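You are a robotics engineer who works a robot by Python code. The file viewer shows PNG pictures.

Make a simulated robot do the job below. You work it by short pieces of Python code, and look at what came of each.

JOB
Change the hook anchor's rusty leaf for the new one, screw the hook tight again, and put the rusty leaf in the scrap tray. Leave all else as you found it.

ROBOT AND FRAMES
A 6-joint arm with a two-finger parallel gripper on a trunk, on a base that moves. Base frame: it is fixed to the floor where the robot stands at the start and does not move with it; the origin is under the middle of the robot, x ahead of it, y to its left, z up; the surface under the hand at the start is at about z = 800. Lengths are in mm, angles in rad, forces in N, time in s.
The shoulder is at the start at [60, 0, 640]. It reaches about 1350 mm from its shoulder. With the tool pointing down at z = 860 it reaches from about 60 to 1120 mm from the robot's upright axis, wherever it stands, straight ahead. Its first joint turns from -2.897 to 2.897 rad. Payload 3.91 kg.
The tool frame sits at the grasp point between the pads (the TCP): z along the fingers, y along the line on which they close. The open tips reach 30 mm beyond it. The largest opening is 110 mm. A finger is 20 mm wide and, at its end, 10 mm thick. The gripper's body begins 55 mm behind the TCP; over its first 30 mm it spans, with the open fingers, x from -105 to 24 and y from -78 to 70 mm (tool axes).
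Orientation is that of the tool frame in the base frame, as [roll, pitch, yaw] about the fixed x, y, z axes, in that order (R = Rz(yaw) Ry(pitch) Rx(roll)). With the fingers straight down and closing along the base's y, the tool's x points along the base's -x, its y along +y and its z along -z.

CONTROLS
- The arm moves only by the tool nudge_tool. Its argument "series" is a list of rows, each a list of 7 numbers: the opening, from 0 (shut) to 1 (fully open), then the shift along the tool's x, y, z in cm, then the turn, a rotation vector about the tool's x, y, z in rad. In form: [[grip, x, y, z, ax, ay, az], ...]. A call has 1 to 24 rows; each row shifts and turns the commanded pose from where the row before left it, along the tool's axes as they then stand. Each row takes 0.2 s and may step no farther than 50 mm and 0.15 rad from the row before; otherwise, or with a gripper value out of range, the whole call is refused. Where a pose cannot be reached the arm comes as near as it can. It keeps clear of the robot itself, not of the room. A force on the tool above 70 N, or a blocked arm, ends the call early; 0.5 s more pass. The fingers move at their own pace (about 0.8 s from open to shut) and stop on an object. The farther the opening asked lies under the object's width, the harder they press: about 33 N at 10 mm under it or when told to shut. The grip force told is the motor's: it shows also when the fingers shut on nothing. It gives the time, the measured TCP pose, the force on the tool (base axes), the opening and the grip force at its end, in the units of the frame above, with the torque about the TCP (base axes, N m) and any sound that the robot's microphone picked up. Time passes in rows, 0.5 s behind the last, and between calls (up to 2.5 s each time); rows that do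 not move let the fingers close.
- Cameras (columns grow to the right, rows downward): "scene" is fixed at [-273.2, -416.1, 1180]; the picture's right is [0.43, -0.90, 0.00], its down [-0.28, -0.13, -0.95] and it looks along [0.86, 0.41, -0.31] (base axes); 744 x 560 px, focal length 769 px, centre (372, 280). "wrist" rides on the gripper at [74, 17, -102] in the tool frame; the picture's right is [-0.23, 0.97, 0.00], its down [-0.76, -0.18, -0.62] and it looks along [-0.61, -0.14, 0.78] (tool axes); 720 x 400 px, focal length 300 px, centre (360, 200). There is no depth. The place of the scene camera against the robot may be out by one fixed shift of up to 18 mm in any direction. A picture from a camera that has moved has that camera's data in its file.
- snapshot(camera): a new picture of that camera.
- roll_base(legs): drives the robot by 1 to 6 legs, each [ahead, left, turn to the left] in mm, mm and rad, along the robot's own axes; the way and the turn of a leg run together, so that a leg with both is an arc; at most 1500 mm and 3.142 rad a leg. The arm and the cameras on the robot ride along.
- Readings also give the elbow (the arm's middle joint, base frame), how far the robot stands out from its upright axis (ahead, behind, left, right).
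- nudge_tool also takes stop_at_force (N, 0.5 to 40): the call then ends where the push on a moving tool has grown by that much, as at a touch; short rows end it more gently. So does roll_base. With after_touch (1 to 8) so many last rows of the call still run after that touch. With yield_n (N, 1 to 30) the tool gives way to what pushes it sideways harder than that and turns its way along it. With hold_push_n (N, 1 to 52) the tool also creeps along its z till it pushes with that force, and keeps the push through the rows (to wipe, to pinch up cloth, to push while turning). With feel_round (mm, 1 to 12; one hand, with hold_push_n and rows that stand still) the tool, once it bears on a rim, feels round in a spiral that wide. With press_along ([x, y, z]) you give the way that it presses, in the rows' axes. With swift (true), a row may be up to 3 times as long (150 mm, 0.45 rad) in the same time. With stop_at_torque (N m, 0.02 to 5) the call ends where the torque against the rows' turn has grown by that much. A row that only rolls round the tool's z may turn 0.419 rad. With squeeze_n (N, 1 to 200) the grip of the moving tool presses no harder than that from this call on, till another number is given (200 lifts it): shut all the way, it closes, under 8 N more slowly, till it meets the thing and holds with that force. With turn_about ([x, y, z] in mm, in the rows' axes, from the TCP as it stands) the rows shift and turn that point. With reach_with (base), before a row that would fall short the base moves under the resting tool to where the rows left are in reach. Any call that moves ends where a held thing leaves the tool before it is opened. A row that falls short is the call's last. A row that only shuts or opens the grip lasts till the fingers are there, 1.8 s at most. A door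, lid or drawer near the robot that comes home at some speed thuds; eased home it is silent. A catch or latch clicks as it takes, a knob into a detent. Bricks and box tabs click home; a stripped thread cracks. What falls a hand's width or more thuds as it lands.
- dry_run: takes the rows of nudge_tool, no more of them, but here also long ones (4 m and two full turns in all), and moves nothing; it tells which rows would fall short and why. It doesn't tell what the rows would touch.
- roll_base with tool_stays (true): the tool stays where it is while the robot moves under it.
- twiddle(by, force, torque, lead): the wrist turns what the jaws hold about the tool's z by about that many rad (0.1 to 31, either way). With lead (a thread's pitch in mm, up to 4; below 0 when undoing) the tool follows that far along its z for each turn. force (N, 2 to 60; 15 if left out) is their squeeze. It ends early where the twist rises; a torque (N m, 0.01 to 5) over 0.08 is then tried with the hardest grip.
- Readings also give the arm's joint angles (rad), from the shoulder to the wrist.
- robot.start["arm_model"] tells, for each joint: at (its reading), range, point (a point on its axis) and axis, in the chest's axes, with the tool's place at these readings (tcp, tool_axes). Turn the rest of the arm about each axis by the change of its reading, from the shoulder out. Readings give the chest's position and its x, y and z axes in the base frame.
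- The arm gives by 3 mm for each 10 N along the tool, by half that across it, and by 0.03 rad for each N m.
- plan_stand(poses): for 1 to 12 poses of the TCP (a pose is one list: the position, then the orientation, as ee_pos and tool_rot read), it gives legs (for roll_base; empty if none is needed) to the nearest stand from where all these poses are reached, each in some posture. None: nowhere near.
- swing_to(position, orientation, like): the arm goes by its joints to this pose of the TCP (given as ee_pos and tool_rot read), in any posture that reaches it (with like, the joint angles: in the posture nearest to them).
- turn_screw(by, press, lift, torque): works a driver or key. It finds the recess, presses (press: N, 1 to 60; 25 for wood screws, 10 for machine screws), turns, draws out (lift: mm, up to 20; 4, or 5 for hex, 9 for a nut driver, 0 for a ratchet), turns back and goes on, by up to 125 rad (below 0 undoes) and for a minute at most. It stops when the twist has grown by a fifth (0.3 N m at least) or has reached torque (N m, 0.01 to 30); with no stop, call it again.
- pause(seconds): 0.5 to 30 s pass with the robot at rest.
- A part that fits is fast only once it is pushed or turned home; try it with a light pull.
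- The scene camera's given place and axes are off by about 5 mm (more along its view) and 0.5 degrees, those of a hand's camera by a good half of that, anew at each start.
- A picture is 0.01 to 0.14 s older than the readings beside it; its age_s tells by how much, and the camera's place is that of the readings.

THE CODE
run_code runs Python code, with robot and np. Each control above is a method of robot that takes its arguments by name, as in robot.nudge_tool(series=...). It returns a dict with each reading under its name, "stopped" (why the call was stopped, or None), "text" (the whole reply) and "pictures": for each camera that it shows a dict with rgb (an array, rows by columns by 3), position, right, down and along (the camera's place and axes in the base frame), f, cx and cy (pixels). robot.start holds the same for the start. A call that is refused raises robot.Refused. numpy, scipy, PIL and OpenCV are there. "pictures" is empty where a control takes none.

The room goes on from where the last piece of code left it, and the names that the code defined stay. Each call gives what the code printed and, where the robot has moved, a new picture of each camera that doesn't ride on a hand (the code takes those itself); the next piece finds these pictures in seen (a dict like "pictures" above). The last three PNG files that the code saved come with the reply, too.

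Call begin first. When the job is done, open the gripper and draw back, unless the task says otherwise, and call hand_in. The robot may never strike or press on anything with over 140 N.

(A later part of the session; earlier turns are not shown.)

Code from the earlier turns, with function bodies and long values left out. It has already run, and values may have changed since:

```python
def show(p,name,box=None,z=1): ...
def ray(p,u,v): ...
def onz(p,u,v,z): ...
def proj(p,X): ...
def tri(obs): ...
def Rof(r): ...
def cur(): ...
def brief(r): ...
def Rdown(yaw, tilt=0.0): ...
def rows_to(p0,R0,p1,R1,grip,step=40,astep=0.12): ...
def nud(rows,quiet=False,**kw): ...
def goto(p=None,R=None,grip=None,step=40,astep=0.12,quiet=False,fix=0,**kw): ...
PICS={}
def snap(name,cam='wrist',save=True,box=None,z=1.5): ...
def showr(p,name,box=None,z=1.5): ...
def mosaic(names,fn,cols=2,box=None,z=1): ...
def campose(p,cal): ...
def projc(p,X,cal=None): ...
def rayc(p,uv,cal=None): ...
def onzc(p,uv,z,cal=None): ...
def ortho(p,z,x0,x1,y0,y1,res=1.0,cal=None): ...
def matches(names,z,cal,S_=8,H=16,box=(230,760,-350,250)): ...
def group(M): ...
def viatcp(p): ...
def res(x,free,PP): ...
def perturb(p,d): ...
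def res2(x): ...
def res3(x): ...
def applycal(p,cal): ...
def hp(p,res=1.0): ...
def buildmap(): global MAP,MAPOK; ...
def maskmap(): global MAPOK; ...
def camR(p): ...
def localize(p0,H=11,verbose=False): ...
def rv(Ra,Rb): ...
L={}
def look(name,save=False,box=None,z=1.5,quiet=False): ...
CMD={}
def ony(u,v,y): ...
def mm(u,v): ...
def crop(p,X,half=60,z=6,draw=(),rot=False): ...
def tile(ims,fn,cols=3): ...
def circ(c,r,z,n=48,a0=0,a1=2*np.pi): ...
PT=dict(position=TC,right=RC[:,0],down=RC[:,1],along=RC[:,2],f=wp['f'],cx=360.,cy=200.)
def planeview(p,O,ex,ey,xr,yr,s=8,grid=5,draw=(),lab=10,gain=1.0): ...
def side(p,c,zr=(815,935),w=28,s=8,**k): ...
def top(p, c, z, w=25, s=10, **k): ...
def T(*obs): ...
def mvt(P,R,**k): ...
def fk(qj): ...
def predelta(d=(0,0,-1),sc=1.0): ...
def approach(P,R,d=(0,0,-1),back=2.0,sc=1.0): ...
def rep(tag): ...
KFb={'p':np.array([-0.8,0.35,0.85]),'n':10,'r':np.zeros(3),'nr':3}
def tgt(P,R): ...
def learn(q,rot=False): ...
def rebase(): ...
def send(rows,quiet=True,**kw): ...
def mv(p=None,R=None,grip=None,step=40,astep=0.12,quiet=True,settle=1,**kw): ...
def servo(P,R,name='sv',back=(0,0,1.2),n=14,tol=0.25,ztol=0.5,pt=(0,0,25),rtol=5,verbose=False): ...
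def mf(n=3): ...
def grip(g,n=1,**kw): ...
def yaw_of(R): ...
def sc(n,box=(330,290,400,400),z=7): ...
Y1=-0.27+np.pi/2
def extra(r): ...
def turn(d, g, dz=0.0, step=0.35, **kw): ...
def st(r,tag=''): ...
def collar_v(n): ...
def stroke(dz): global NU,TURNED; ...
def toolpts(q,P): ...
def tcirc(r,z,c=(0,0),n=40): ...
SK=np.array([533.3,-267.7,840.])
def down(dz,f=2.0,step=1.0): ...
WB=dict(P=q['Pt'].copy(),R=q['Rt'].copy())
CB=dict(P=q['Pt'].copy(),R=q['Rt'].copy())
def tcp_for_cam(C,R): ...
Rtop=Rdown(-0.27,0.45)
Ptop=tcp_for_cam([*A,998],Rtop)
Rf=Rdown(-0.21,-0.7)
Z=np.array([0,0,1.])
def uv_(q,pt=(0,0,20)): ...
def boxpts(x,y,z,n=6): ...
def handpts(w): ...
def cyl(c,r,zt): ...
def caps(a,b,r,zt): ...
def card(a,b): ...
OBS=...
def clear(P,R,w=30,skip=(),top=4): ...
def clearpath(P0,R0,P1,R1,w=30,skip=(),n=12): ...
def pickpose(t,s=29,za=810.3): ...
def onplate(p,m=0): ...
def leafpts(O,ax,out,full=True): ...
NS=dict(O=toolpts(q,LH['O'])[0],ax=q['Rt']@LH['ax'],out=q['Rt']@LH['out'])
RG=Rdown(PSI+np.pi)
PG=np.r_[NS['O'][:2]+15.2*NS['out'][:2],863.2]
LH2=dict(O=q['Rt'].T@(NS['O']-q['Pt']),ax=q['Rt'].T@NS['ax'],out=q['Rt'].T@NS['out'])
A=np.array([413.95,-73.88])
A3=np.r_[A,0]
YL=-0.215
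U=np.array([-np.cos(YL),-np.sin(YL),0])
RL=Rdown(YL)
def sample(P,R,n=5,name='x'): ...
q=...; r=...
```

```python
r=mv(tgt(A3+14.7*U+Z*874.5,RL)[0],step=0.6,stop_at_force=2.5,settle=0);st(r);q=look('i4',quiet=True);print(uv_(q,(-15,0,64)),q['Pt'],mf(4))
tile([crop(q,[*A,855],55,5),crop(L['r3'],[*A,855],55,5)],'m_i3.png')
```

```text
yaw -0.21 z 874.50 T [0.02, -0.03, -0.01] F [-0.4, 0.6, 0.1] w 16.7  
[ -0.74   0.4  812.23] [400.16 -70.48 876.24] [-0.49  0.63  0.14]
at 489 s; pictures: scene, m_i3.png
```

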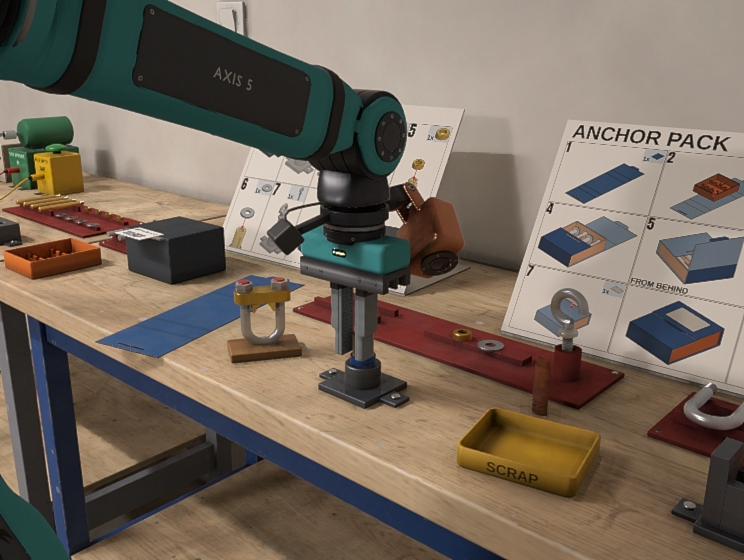

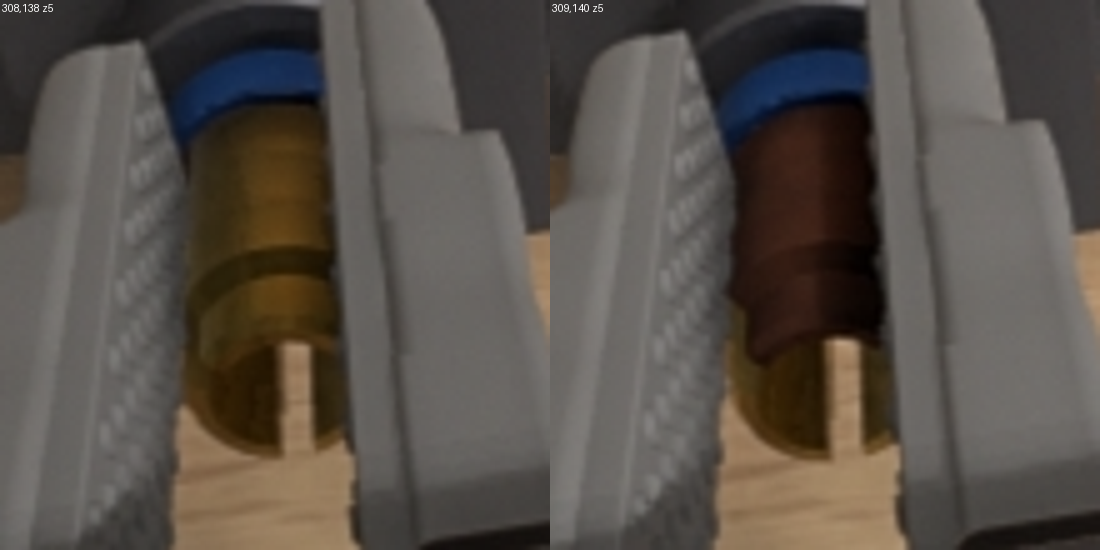

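```python
grip(0.19);grip(0.3);mv(CMD['p']+U*12+Z*3,step=4,settle=0);mv(CMD['p']+Z*60,step=15,grip=0.3);grip(1.0)
print(clearpath([420,-92,935],Rf,[420,-92,875],Rf,110),clear(Ptop,Rtop,110))
mvt([420,-92,935],Rf);mvt([420,-92,875],Rf,step=15);q=look('lf1')
mvt([420,-92,945],Rf,step=15);mvt([*Ptop[:2],945],Rtop);mvt(Ptop+[-1,1,3],Rtop,step=15);q=look('lt2');print(q['position'])
mdl=[(circ(A,11.1,864.3,60),'lime'),(circ(A,8.6,873,60),'red')]
tile([side(L['lf1'],A,zr=(825,880),w=20,s=14,draw=mdl,gain=1.2),top(q,A,873,w=16,s=22,gain=1.4,draw=mdl)],'m_i4.png')
```

```text
(24.8, 'fing', 'anchor', np.float64(0.82)) [(22.4, 'fing', 'anchor'), (22.4, 'fing', 'nest'), (38.7, 'fing', 'bench'), (50.4, 'fing', 'tray')]
lf1 n 334 err 0.08 tool [419.36 -92.94 876.3 ] cmd-err [-1.33  0.24  2.02] [ 2.69 -2.5  -2.76]
lt2 n 232 err 0.04 tool [432.46 -97.7  876.87] cmd-err [-0.13  0.91  0.57] [ 2.21  4.09 -5.33]
[ 414.19  -73.18 1000.98]
view az -12.7 right [-0.22 -0.98  0.  ] elev at 870 16.7
at 504 s; pictures: scene, m_i4.png
```

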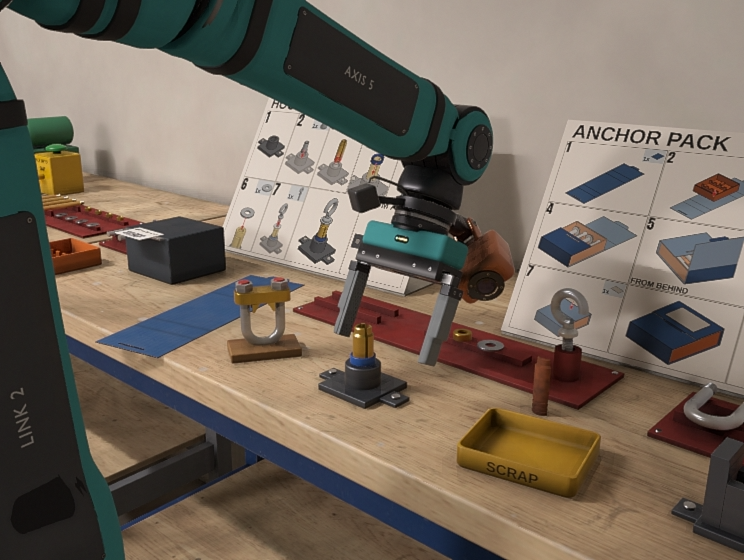

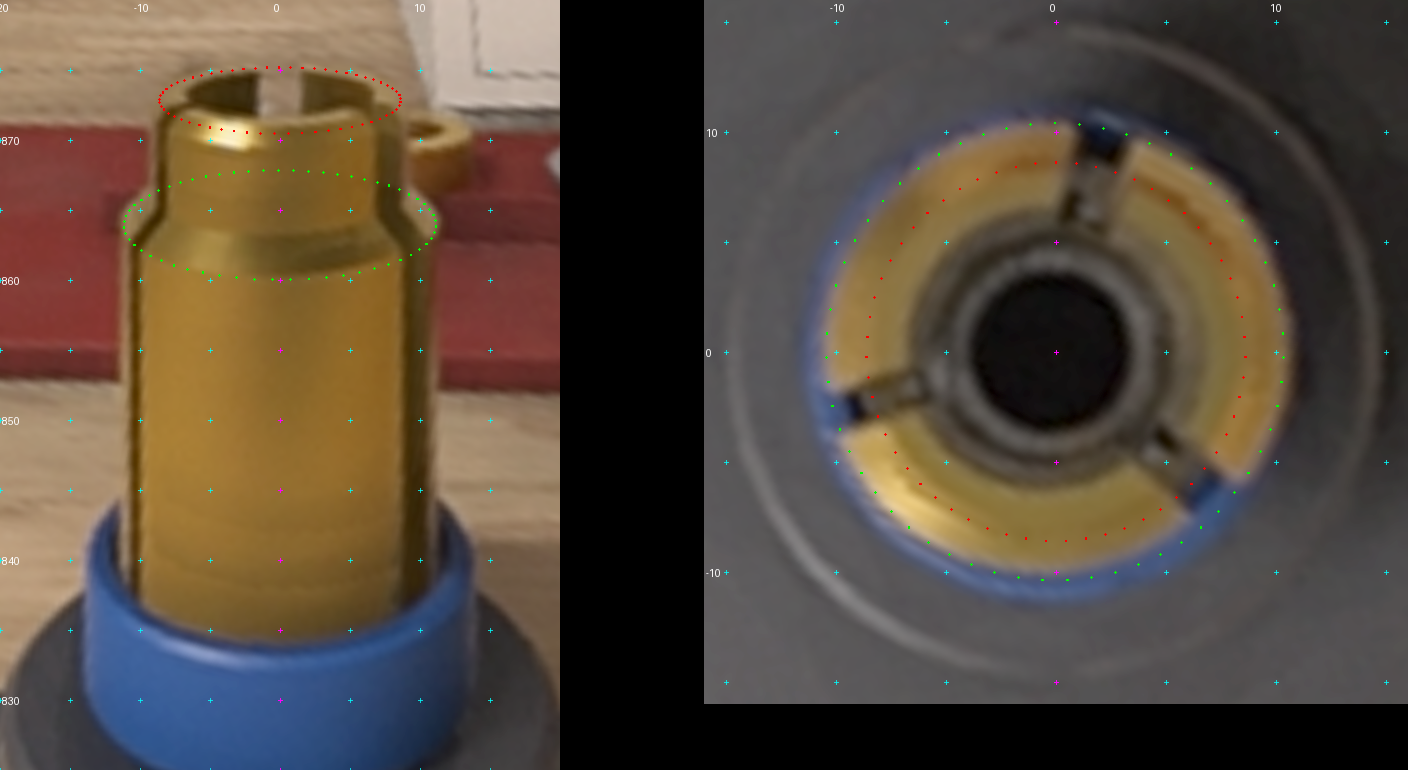

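```python
mvt([*Ptop[:2],960],Rtop,step=20)
R1=Rdown(Y1)
mvt([500,-110,960],Rdown(0.5),grip=0.32)
mvt([*CB['P'][:2],930],R1);q=look('x');KFb['n']=2;learn(q,True)
mvt([*CB['P'][:2],875],R1,step=12);q=look('cc0');learn(q)
cc=CB['P'][:2]
im=top(q,cc,822.5,w=20,s=14,draw=[(circ(cc,11.2,823.5),'red'),(circ(cc,6.5,823.5),'red')],gain=1.3)
im2=top(L['cb2'],cc,822.5,w=20,s=14,draw=[(circ(cc,11.2,823.5),'red'),(circ(cc,6.5,823.5),'red')],gain=1.3)
tile([im,im2],'m_c.png')
```

```text
x n 87 err 0.09 tool [ 569.16 -132.22  928.42] cmd-err [-2.37  1.8  -0.87] [-2.15  1.26 -4.62]
cc0 n 50 err 0.09 tool [ 569.4  -132.49  876.56] cmd-err [-2.69  1.74  1.75] [-2.61  4.32 -5.72]
at 512 s; pictures: scene, m_c.png
```

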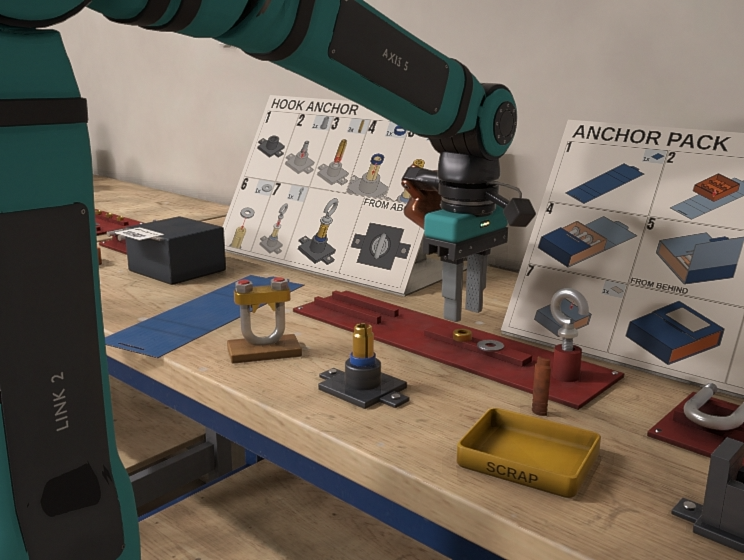

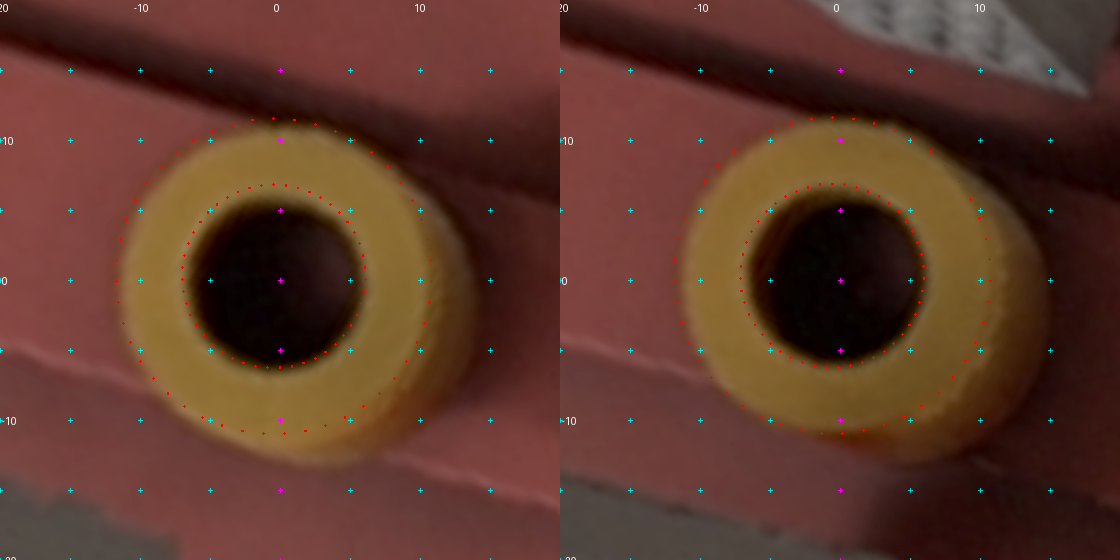

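```python
KFb['p']=np.array([-2.4,1.7,1.0]);KFb['r']=np.array([-2,2,-3.])
q=servo([570.4,-132.9,846.3],R1,'cc1',tol=0.5,ztol=0.6,n=8)
grip(0.25);r=grip(0.0,squeeze_n=10);st(r);q=look('cc2')
mv(CMD['p']+[0,0,8],step=3,settle=0);mv(CMD['p']+[0,0,80],step=15)
mvt([*A,935],R1,step=25);q=look('cc3');KFb['n']=1;learn(q,True)
def inhand(p,z,w=20,s=14,draw=(),gain=1.2):
    pp=dict(PT,rgb=p['rgb']);return planeview(pp,[0,0,z],[0,1,0],[1,0,0],(-w,w),(-w,w),s,draw=draw,gain=gain)
dr=[(tcirc(11.2,22.4),'red'),(tcirc(6.5,22.4),'red')]
tile([inhand(L[n],22.4,draw=dr) for n in('ca4','cc3')],'m_c2.png')
```

```text
servo cc1 tries 6 n 20 0.08 pt err [-0.28 -0.34  0.19] rot [ 1.42 -0.36  3.8 ] F [-0.2, -0.3, 0.2]
 yaw 1.30 z 846.32 T [-0.03, 0.0, 0.0] F [-0.2, 0.0, 0.6] w 22.7  
cc2 n 22 err 0.06 tool [ 571.   -133.9   846.39] cmd-err [-1.92  0.09  2.01] [-1.11  4.4  -2.06]
cc3 n 299 err 0.04 tool [414.74 -73.73 933.1 ] cmd-err [-1.82  1.22  0.05] [ 0.36  1.72 -1.25]
at 525 s; pictures: scene, m_c2.png
```

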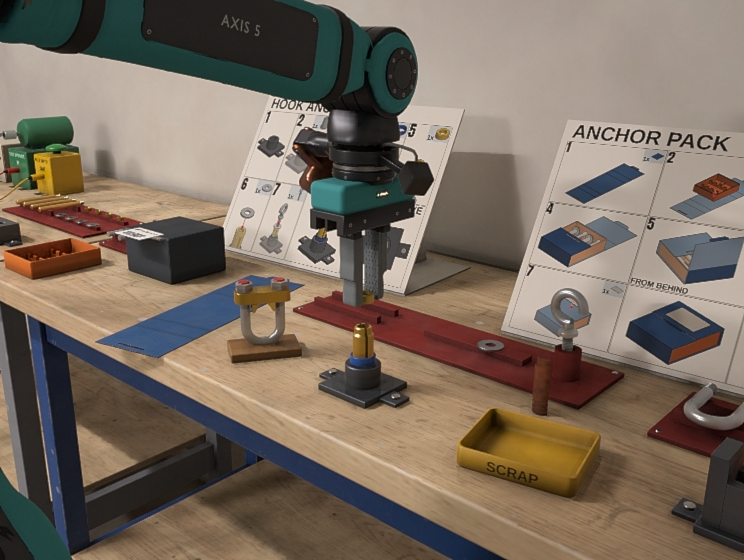

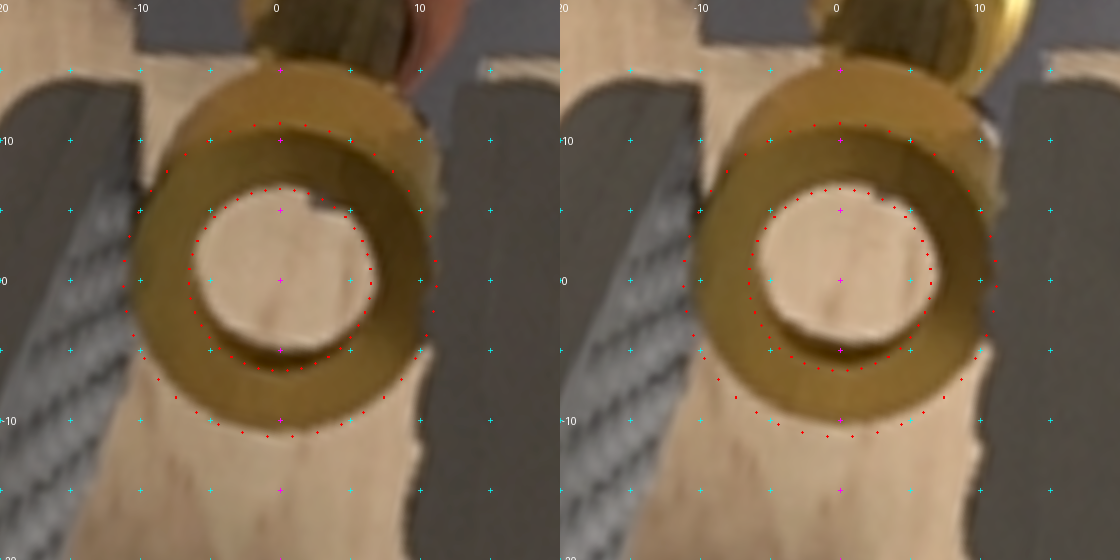

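```python
def over(c,z,R,pt): 
    P=np.r_[c,0]-R@np.array([pt[0],pt[1],0]);P[2]=z;return P
cpt=(0.2,0.4,32)
Ac=A+[0.1,0.0]
mvt(over(Ac,912,R1,cpt),R1,step=8)
q=sample(over(Ac,910,R1,cpt),R1,4)
q=servo(over(Ac,907,R1,cpt),R1,'cd0',tol=0.35,ztol=0.7,pt=(0,0,32),rtol=5)
print(KFb)
for zt in (903,899.5):
    r=mv(tgt(over(Ac,zt,R1,cpt),R1)[0]-(q['Rt']-R1)@[0,0,32],step=0.7,stop_at_force=2,settle=0);st(r);q=look('cd1',quiet=True);print(toolpts(q,cpt)[0]-A3)
    if r['stopped']: break
snap('sc_a','scene',save=False)
tile([crop(q,[*A,865],55,5),crop(L['ca2'],[*A,865],55,5),sc('sc_a',(335,300,395,380),7)],'m_c3.png')
```

```text
bias [-1.28  1.61  0.92]
servo cd0 tries 11 n 256 0.05 pt err [-0.09  0.11  0.27] rot [3.4  2.35 1.69] F [0.1, 0.4, 0.1]
{'p': array([-0.87,  1.43,  1.25]), 'n': 8, 'r': array([-1.23,  1.62, -2.73]), 'nr': 8}
 yaw 1.30 z 903.00 T [-0.01, 0.0, -0.01] F [1.2, 0.3, -0.5] w 22.7  
[ -0.41   0.16 871.12]
 yaw 1.30 z 899.50 T [0.0, 0.0, -0.03] F [-0.3, -0.1, -0.2] w 22.7  
[  0.08   0.13 867.25]
at 542 s; pictures: scene, m_c3.png
```

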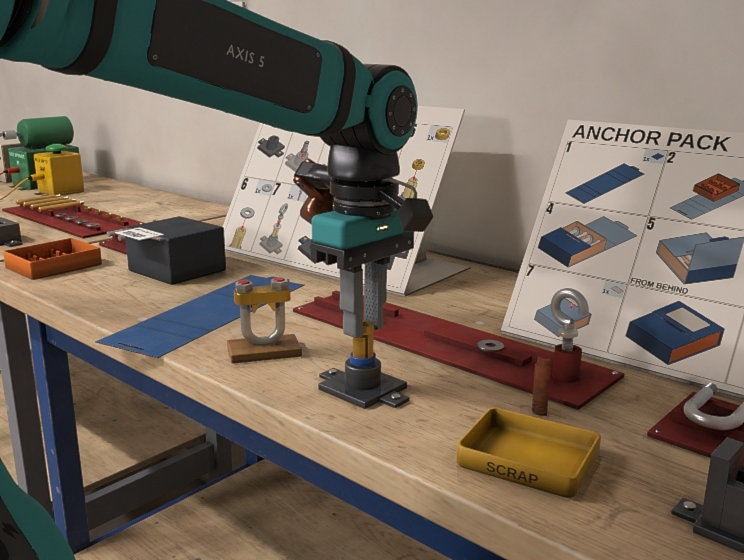

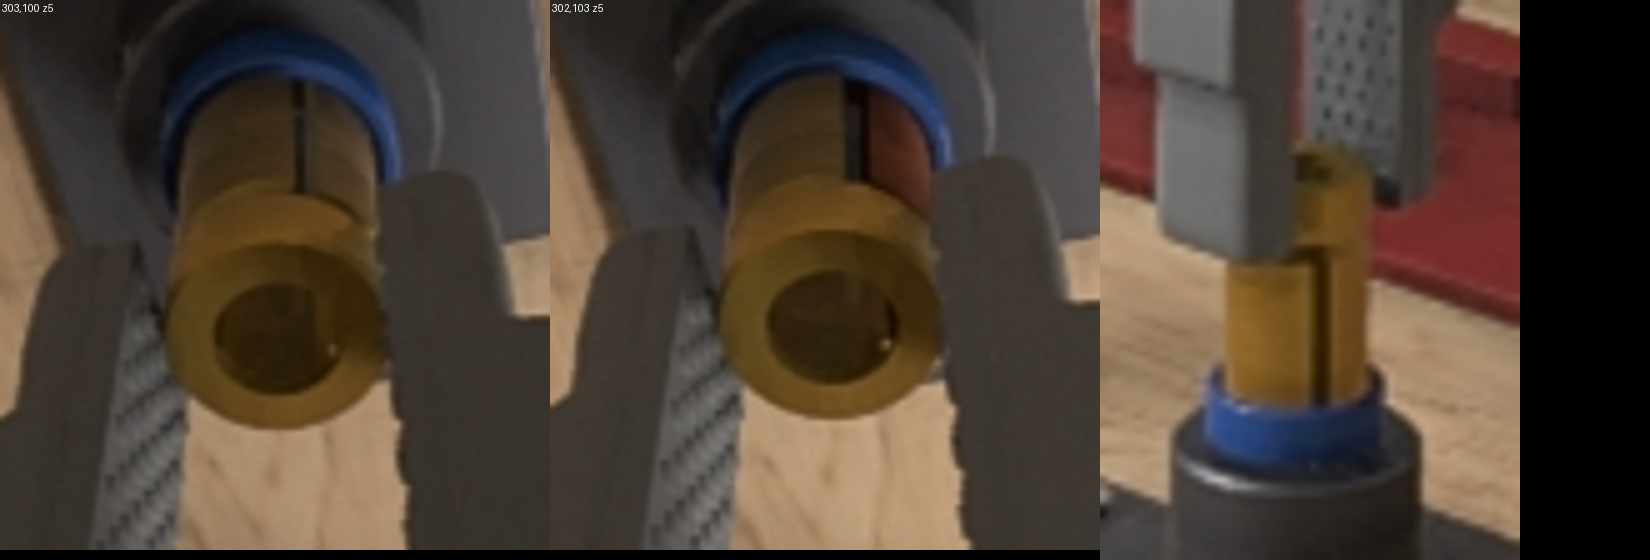

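```python
r=down(3,f=2.0,step=0.5);q=look('cd2');print(toolpts(q,cpt)[0]-A3,q['Pt'])
grip(0.24);grip(0.33);mv(CMD['p']+[0,0,15],step=5);q=look('cd3');learn(q)
dr=[(circ(A,11.2,875.3),'red'),(circ(A,6.5,875.3),'red')]
ims=[top(L[n],A,875.3,w=20,s=12,draw=dr) for n in('ca0','cd3')]
mv(CMD['p']+[0,0,25],step=15,grip=0.42)
mvt([*WB['P'][:2],935],R1,step=25);q=look('x');KFb['n']=1;learn(q,True)
mvt([*WB['P'][:2],870],R1,step=12);q=look('wc0');learn(q)
wc=WB['P'][:2]
ims.append(top(q,wc,816,w=20,s=12,draw=[(circ(wc,16,816.2),'red'),(circ(wc,6.5,816.2),'red')],gain=1.3))
tile(ims,'m_w.png')
```

```text
t 543.3 pos [415.1, -74.8, 898.7] rot [3.14, 0.001, -1.838] F [-0.8, -0.6, -0.1] T [0.01, 0.0, -0.01] w 22.7 ff 10.4 stop stopped in row 4: the force on the tool changed by as much as was asked; the commanded pose now lies on the row's line, as far along as the tool got
    joints allow a turn about the tool's z of: [4.363, -1.396] | stopped in row 4: the force on the tool changed by as much as was asked; the commanded pose now lies on the row's line, as far along as the tool got
touch at [414.27 -73.79 898.73]
cd2 n 240 err 0.05 tool [414.27 -73.78 898.72] cmd-err [-0.83  1.02  0.02] [ 1.93  1.19 -1.26]
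[ -0.19   0.12 866.72] [414.27 -73.78 898.72]
cd3 n 257 err 0.05 tool [414.6  -73.9  913.88] cmd-err [-0.5   0.9   0.18] [ 5.81 -4.86 -1.11]
x n 74 err 0.09 tool [ 559.03 -172.38  934.78] cmd-err [-2.09  0.82 -0.11] [ 4.39 -1.    1.67]
wc0 n 44 err 0.15 tool [ 559.92 -171.54  870.15] cmd-err [-1.91  1.58  0.15] [ 4.74 -0.28 -5.34]
at 550 s; pictures: scene, m_w.png
```

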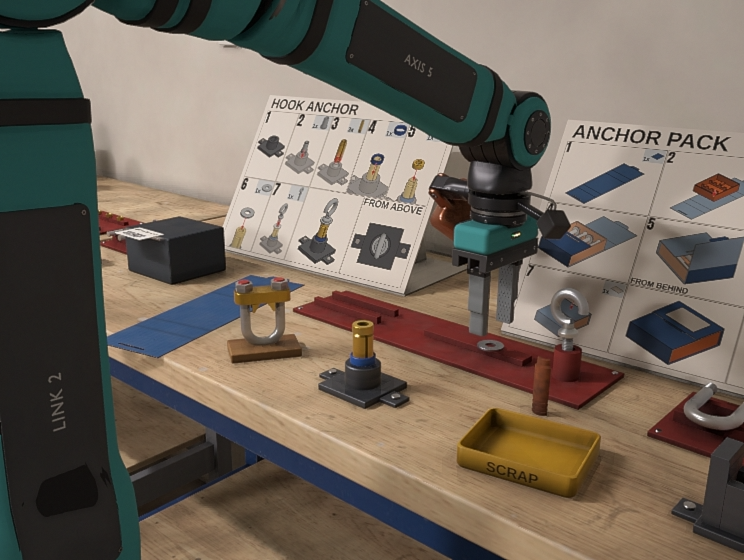

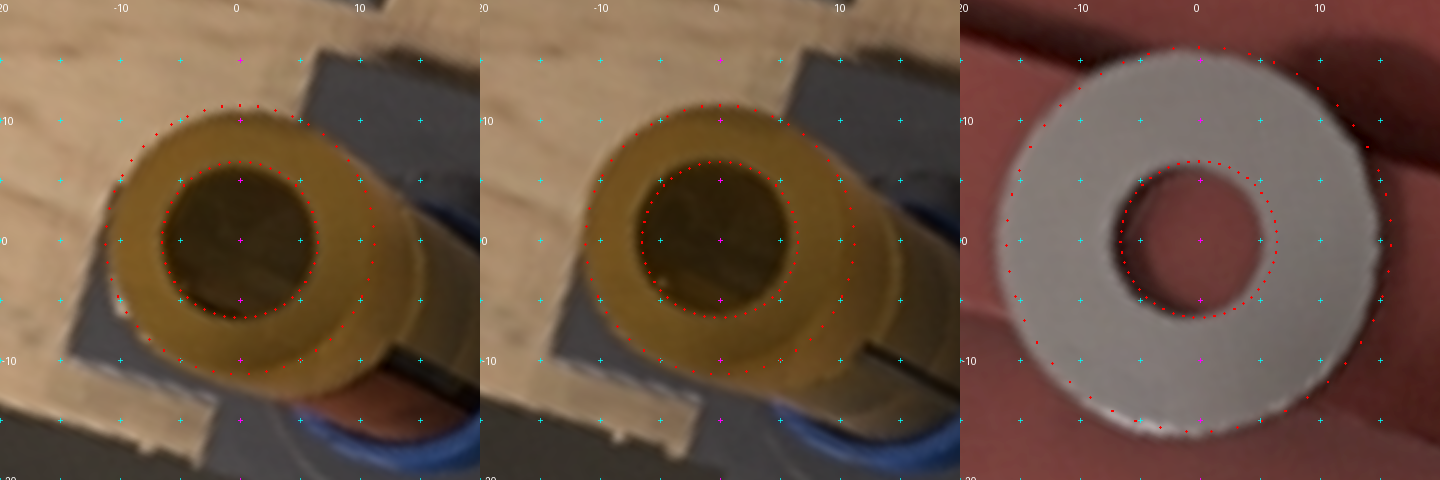

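```python
snap('sc_cap','scene',save=False)
a=PICS['sc_wa3']['rgb'].astype(float);b=PICS['sc_cap']['rgb'].astype(float)
for nm,x in(('old',a),('new',b)):
    print(nm,np.round(x[316:338,360:367,1].mean(1)).astype(int))
tile([sc(n,(345,312,385,372),12) for n in('sc_wa3','sc_cap')],'m_w2.png')
```

```text
old [ 43  42  42  37  69 140  93  43  33  40 106 142  97  78  80  82  80  81  83  72  33  27]
new [ 43  44  41  48 114 144  62  32  27  59 147 128  88  79  80  81  82  83  84  61  48  59]
at 550 s; pictures: m_w2.png
```

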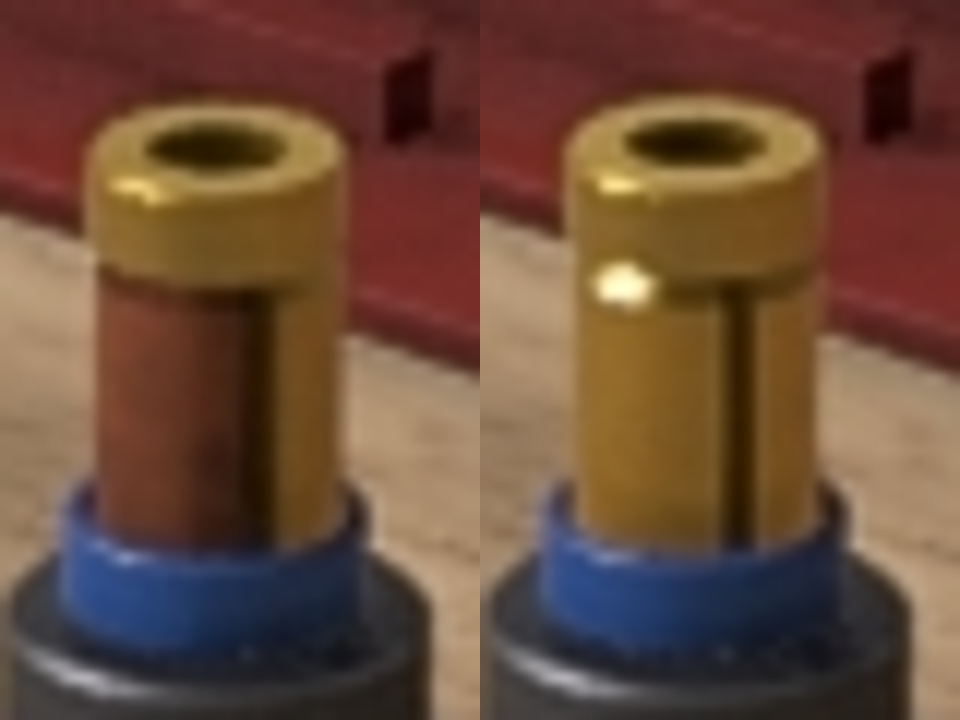

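```python
q=servo(over([560.3,-171.3],842.2,R1,(0,0.4)),R1,'wc1',tol=0.6,ztol=0.6,n=8,rtol=6)
grip(0.33);r=grip(0.0,squeeze_n=12);st(r);q=look('wc2')
mv(CMD['p']+[0,0,8],step=3,settle=0);mv(CMD['p']+[0,0,85],step=15)
mvt([*A,935],R1,step=25);q=look('wc3');KFb['n']=1;learn(q,True)
dr=[(tcirc(16,26),'red'),(tcirc(6.5,26),'red')]
tile([inhand(L[n],26,draw=dr) for n in('wa3','wc3')],'m_w3.png')
```

```text
servo wc1 tries 4 n 37 0.11 pt err [ 0.11 -0.16  0.01] rot [ 1.5  -0.52  5.16] F [-0.8, 0.7, -0.3]
 yaw 1.30 z 842.20 T [0.0, 0.0, 0.01] F [0.7, 0.4, 0.0] w 30.4  
wc2 n 33 err 0.13 tool [ 560.95 -171.4   842.05] cmd-err [-1.55  1.6   0.35] [-0.34  0.18 -6.78]
wc3 n 290 err 0.05 tool [415.62 -73.85 935.17] cmd-err [-0.11  1.58  0.67] [-0.54  0.96 -5.58]
at 561 s; pictures: scene, m_w3.png
```

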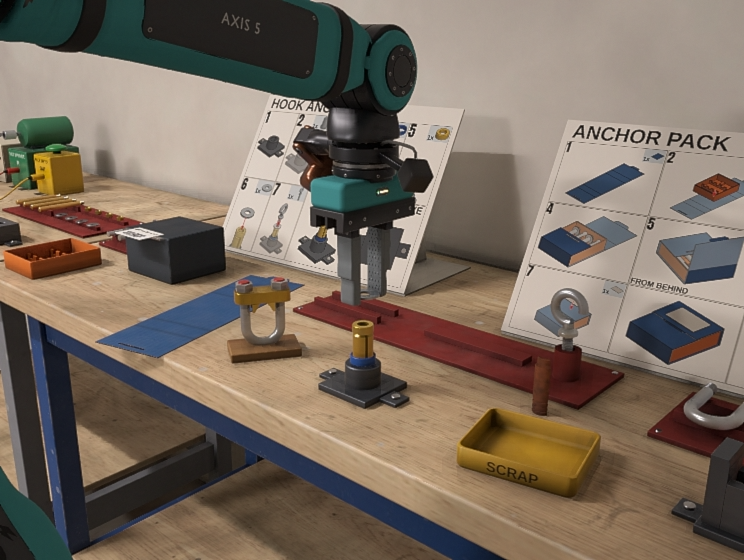

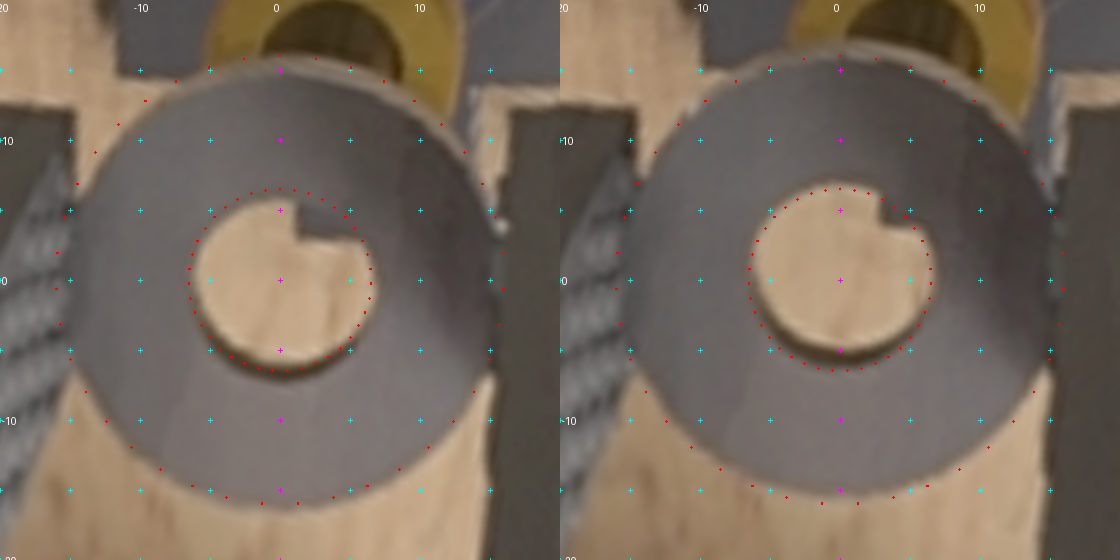

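```python
wpt=(0.3,0.25,28.2);Aw=A+[0.1,0.2]
mvt(over(Aw,910,R1,wpt),R1,step=8)
q=sample(over(Aw,908,R1,wpt),R1,4)
q=servo(over(Aw,904.6,R1,wpt),R1,'wd0',tol=0.25,ztol=0.5,pt=(0,0,28),rtol=6,n=20)
print(toolpts(q,wpt)[0]-A3)
grip(0.32);grip(0.4);q=look('wd1');mv(CMD['p']+[0,0,12],step=4);q=look('wd2');learn(q)
dr=[(circ(A,16,877.9),'red'),(circ(A,6.5,877.9),'red')]
snap('sc_a','scene',save=False)
tile([top(L[n],A,877.9,w=20,s=13,draw=dr) for n in('wa0','wd2')]+[sc('sc_a',(340,305,390,375),7)],'m_w4.png')
```

```text
bias [0.1  2.05 0.02]
servo wd0 tries 8 n 240 0.05 pt err [ 0.11  0.17 -0.26] rot [-4.42  1.15 -5.05] F [0.5, -0.1, -0.4]
[  0.21   0.37 876.14]
wd1 n 239 err 0.04 tool [414.22 -73.07 904.02] cmd-err [ 0.32  2.09 -0.66] [ 2.25 -4.32 -6.42]
wd2 n 259 err 0.05 tool [414.57 -73.48 916.56] cmd-err [ 0.67  1.68 -0.11] [ 2.15 -4.39 -6.42]
at 577 s; pictures: scene, m_w4.png
```

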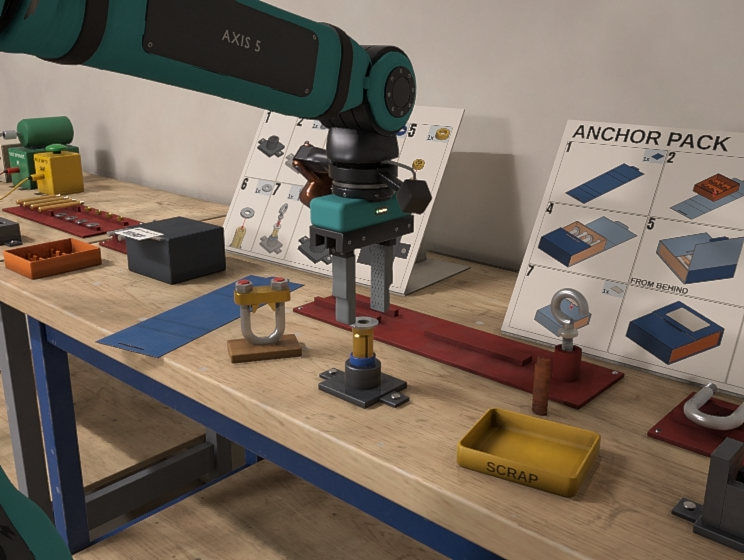

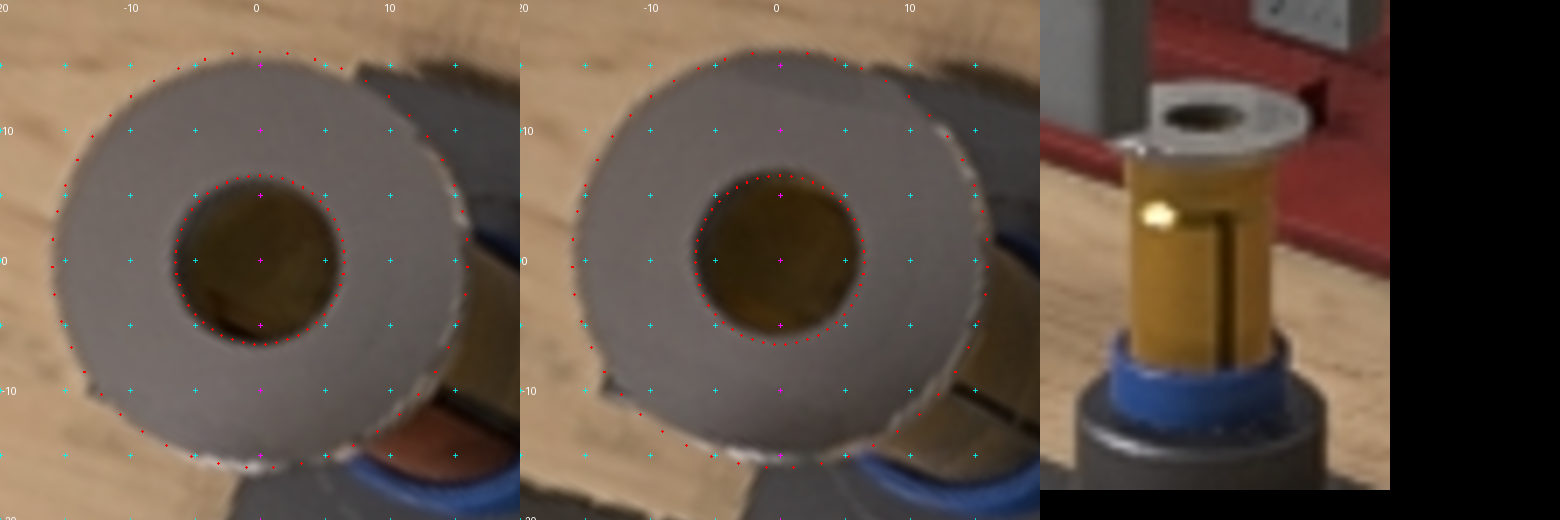

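```python
OBS['anchor']=cyl(A,16,879)
mv(CMD['p']+[0,0,45],step=15,grip=1.0)
mvt([*Ptop[:2],955],Rtop);mvt(Ptop+[-1,0,5],Rtop,step=15);q=look('lt3');print(q['position'])
im0=top(q,A,877.9,w=12,s=22,gain=1.6,draw=[(circ(A,6.5,877.9),'red')])
mvt([*Ptop[:2],990],Rtop,step=20)
Ra=Rdown(-0.27,-0.5);Pa=np.array([505,-275,915.]);Rb=Rdown(1.3,-0.5);Pb=np.array([543,-285,915.])
print(clear(Pa,Ra,110),clear(Pb,Rb,110),clearpath(Pa+[0,0,75],Ra,Pb+[0,0,75],Rb,110))
im0.save('m_b.png')
```

```text
lt3 n 250 err 0.04 tool [432.72 -98.83 878.77] cmd-err [ 1.37  1.42 -0.37] [ 1.77  1.7  -6.21]
[ 414.01  -74.07 1002.76]
[(16.5, 'fing', 'hook'), (61.0, 'body', 'hook'), (66.3, 'fing', 'bar'), (68.7, 'brown', 'hook')] [(17.0, 'fing', 'hook'), (34.7, 'fing', 'rusty'), (40.8, 'fing', 'card2'), (55.7, 'body', 'hook')] (53.0, 'fing', 'hook', np.float64(1.0))
at 584 s; pictures: scene, m_b.png
```

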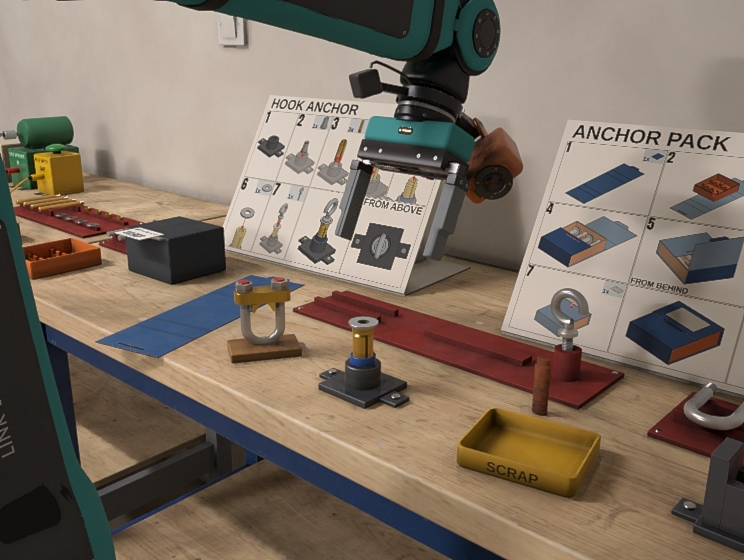

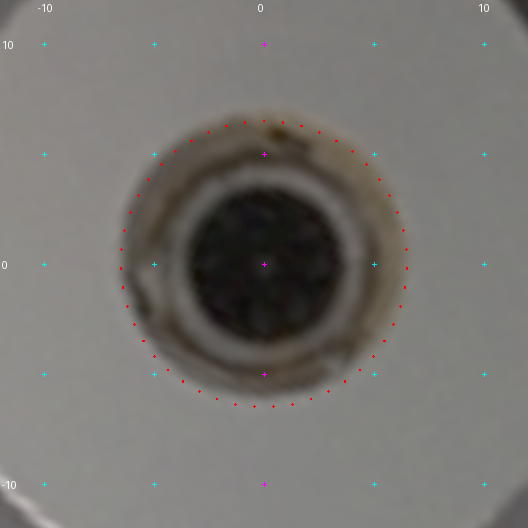

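```python
Pa=np.array([510,-280,925.])
mvt(Pa+[0,0,70],Ra);mvt(Pa,Ra,step=15);q=look('hk0');KFb['n']=1;learn(q,True)
mvt(Pa+[0,0,75],Ra,step=20);mvt([*SK[:2],990],R1,grip=0.45);mvt([*SK[:2],950],R1,step=15);q=look('hk1');learn(q,True)
tile([side(L['hk0'],SK[:2],zr=(825,915),w=28,s=10,gain=1.2),side(L['hk1'],SK[:2],zr=(825,915),w=28,s=10,gain=1.2)],'m_h.png')
```

```text
hk0 n 206 err 0.05 tool [ 506.23 -278.94  923.94] cmd-err [-3.23  2.89 -1.17] [ 2.1   3.04 -2.21]
hk1 n 153 err 0.08 tool [ 531.3  -267.51  949.88] cmd-err [-3.34  2.54 -0.77] [ 6.04 -0.79 -2.93]
view az -15.7 right [-0.27 -0.96  0.  ] elev at 870 37.5
view az 59.5 right [ 0.86 -0.51  0.  ] elev at 870 66.1
at 594 s; pictures: scene, m_h.png
```

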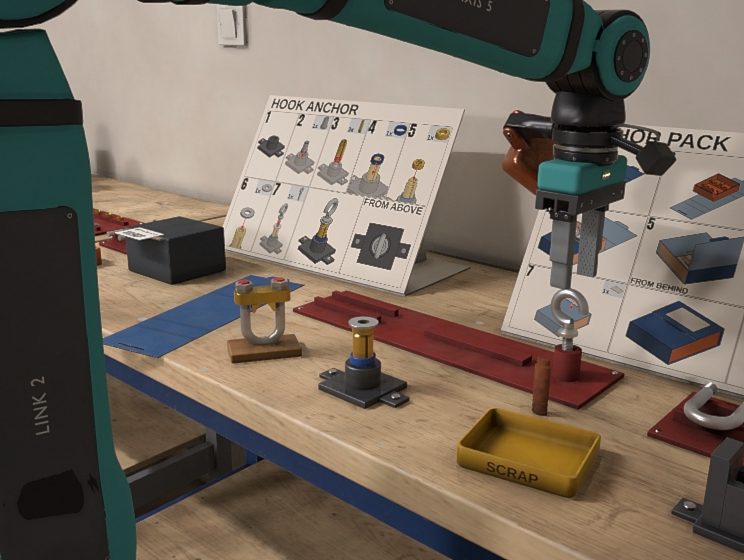

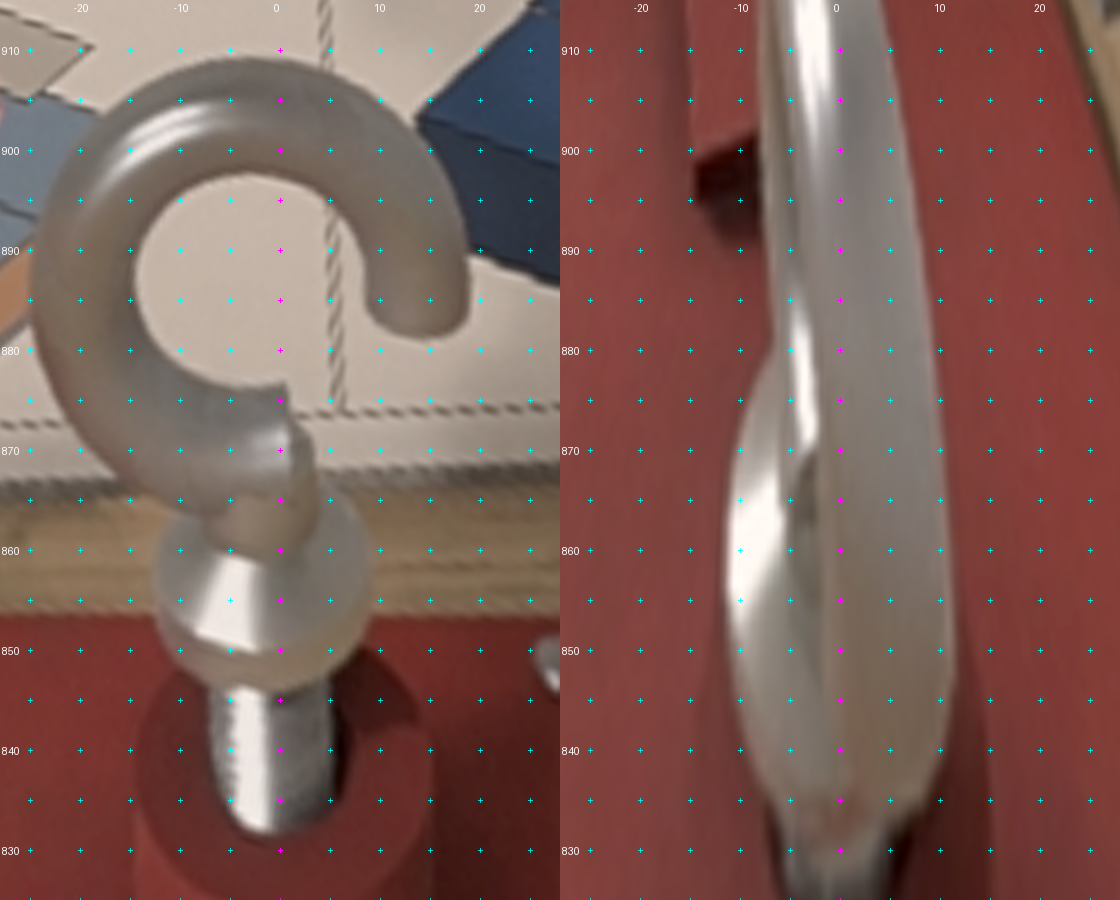

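```python
RH=Rdown(Y1,0.045);rt=R1[:,0]
PH=np.r_[SK[:2],903.5]+rt*(-0.9-0.045*63.5)-R1[:,1]*0.3
mvt(PH-RH[:,2]*40,RH,step=10)
mvt(PH-RH[:,2]*4,RH,step=8)
q=servo(PH,RH,'hk2',tol=0.4,ztol=0.8,pt=(0,0,15),rtol=5)
grip(0.2);r=grip(0.0,squeeze_n=200);st(r);q=look('hk3')
r=mv(CMD['p']-RH[:,2]*20,step=3,settle=0);st(r)
r=mv(CMD['p']-RH[:,2]*30,step=5,settle=0);st(r)
mvt([*SK[:2],1000],R1,step=15)
mvt([*A,1000],R1,step=25);q=look('x');KFb['n']=1;learn(q,True)
q=servo([*A,994],R1,'hk4',tol=1,ztol=1,pt=(0,0,99),rtol=4)
snap('sc_a','scene',save=False)
ims=[]
for n,zt in(('liftb3',100.5),('hk4',99)):
    ims.append(inhand(L[n],zt-1,w=20,s=14,draw=[(tcirc(5.9,zt-1),'red'),(tcirc(5.9,70),'yellow'),(tcirc(10.7,48),'lime')],gain=1.3))
tile(ims,'m_h2.png')
tile([side(PICS[n],A,zr=(865,975),w=20,s=8) for n in('sc_m3','sc_a')],'m_h3.png')
```

```text
servo hk2 tries 2 n 111 0.09 pt err [-0.19 -0.24 -0.59] rot [ 1.06 -3.44 -0.8 ] F [0.8, 0.3, -0.1]
 yaw 1.30 z 903.38 T [-0.01, 0.08, 0.04] F [-2.3, -1.0, 0.3] w 10.8  
hk3 n 114 err 0.08 tool [ 534.82 -264.67  902.81] cmd-err [-1.69  1.81 -1.42] [ 5.85  3.72 -4.  ]
 yaw 1.30 z 923.36 T [-0.14, 0.07, 0.0] F [-0.1, -0.5, -1.8] w 10.8  
 yaw 1.30 z 953.33 T [0.02, -0.01, 0.03] F [0.1, -0.3, -1.8] w 10.8  
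x n 370 err 0.04 tool [416.47 -74.09 999.26] cmd-err [ 0.56  2.06 -1.58] [-1.08  1.01 -3.31]
servo hk4 tries 3 n 371 0.04 pt err [ 0.75 -0.2   0.03] rot [-0.66 -2.2  -0.83] F [-0.8, 0.5, -2.0]
view az 26.5 right [ 0.45 -0.9   0.  ] elev at 870 22.0
view az 26.5 right [ 0.45 -0.9   0.  ] elev at 870 22.0
at 610 s; pictures: scene, m_h2.png, m_h3.png
```

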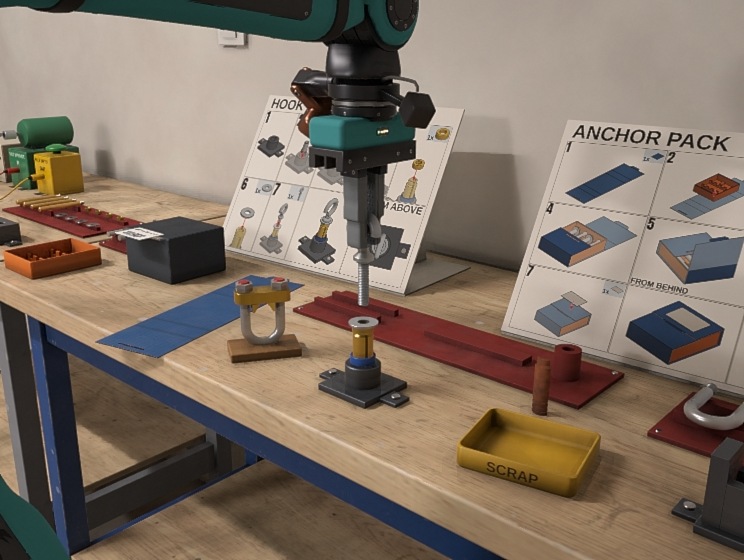

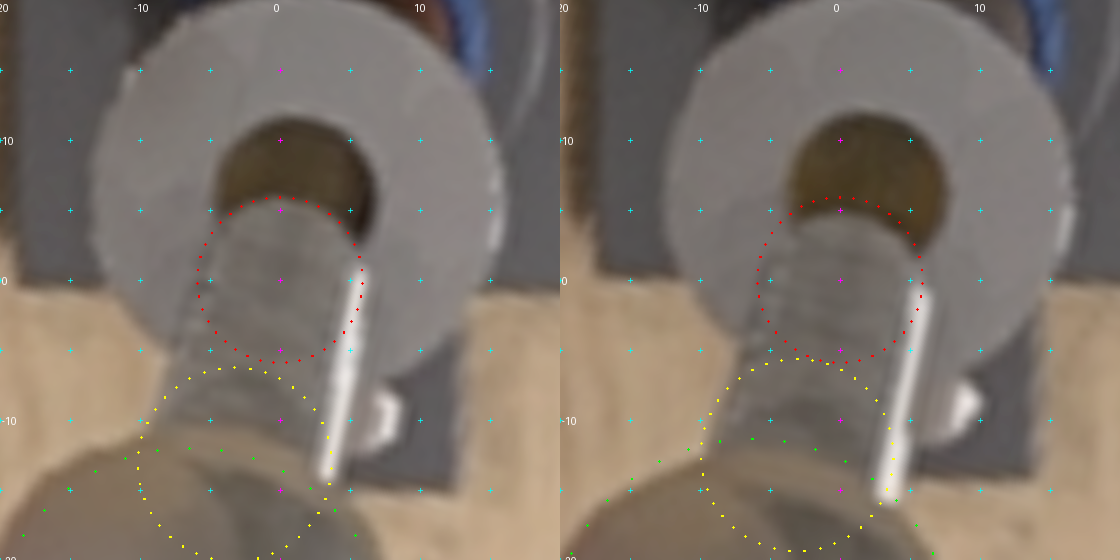

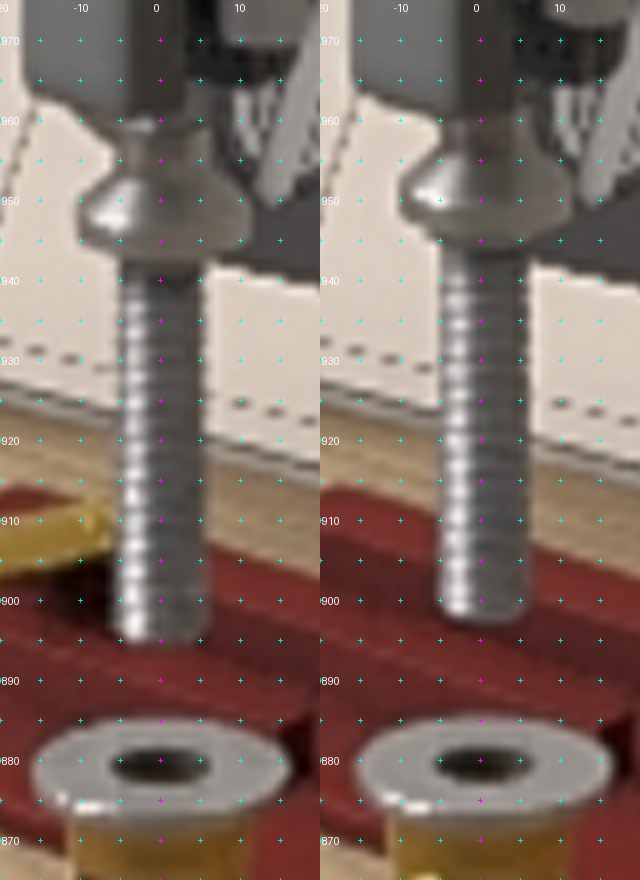

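```python
hpt=(-0.85,0.25,98.2);Ah=A+[0.3,0.1]
q=sample(over(Ah,982,R1,hpt),R1,5)
q=servo(over(Ah,977.8,R1,hpt),R1,'hi0',tol=0.3,ztol=0.6,pt=(0,0,98),rtol=5,n=20)
print(toolpts(q,hpt)[0]-A3)
dtilt=(q['Rt']-R1)@[0,0,98]
im=top(q,A,877.9,w=16,s=14,gain=1.3)
for zt in (973,967,958):
    r=mv(tgt(over(Ah,zt,R1,hpt),R1)[0]-dtilt,step=0.8,stop_at_force=2.5,settle=0);st(r);q=look('hi1',quiet=True);print(toolpts(q,hpt)[0]-A3)
    if r['stopped']: break
snap('sc_a','scene',save=False)
tile([im,crop(q,[*A,875],45,5),sc('sc_a',(335,275,395,375),5)],'m_h4.png')
```

```text
bias [ 0.5   1.79 -0.94]
servo hi0 tries 1 n 359 0.04 pt err [0.11 0.08 0.34] rot [-0.9  -1.99 -0.45] F [0.9, 0.0, -0.5]
[  0.41   0.18 879.94]
 yaw 1.30 z 973.00 T [-0.01, -0.02, 0.01] F [-0.1, -0.5, -0.7] w 10.8  
[  0.39  -0.03 874.72]
 yaw 1.30 z 967.00 T [0.02, -0.02, 0.02] F [-0.3, 0.4, -0.7] w 10.8  
[  0.95   0.51 869.35]
 yaw 1.30 z 958.00 T [0.0, -0.01, 0.0] F [0.2, 0.1, -1.5] w 10.8  
[  0.83   0.88 861.11]
at 622 s; pictures: scene, m_h4.png
```

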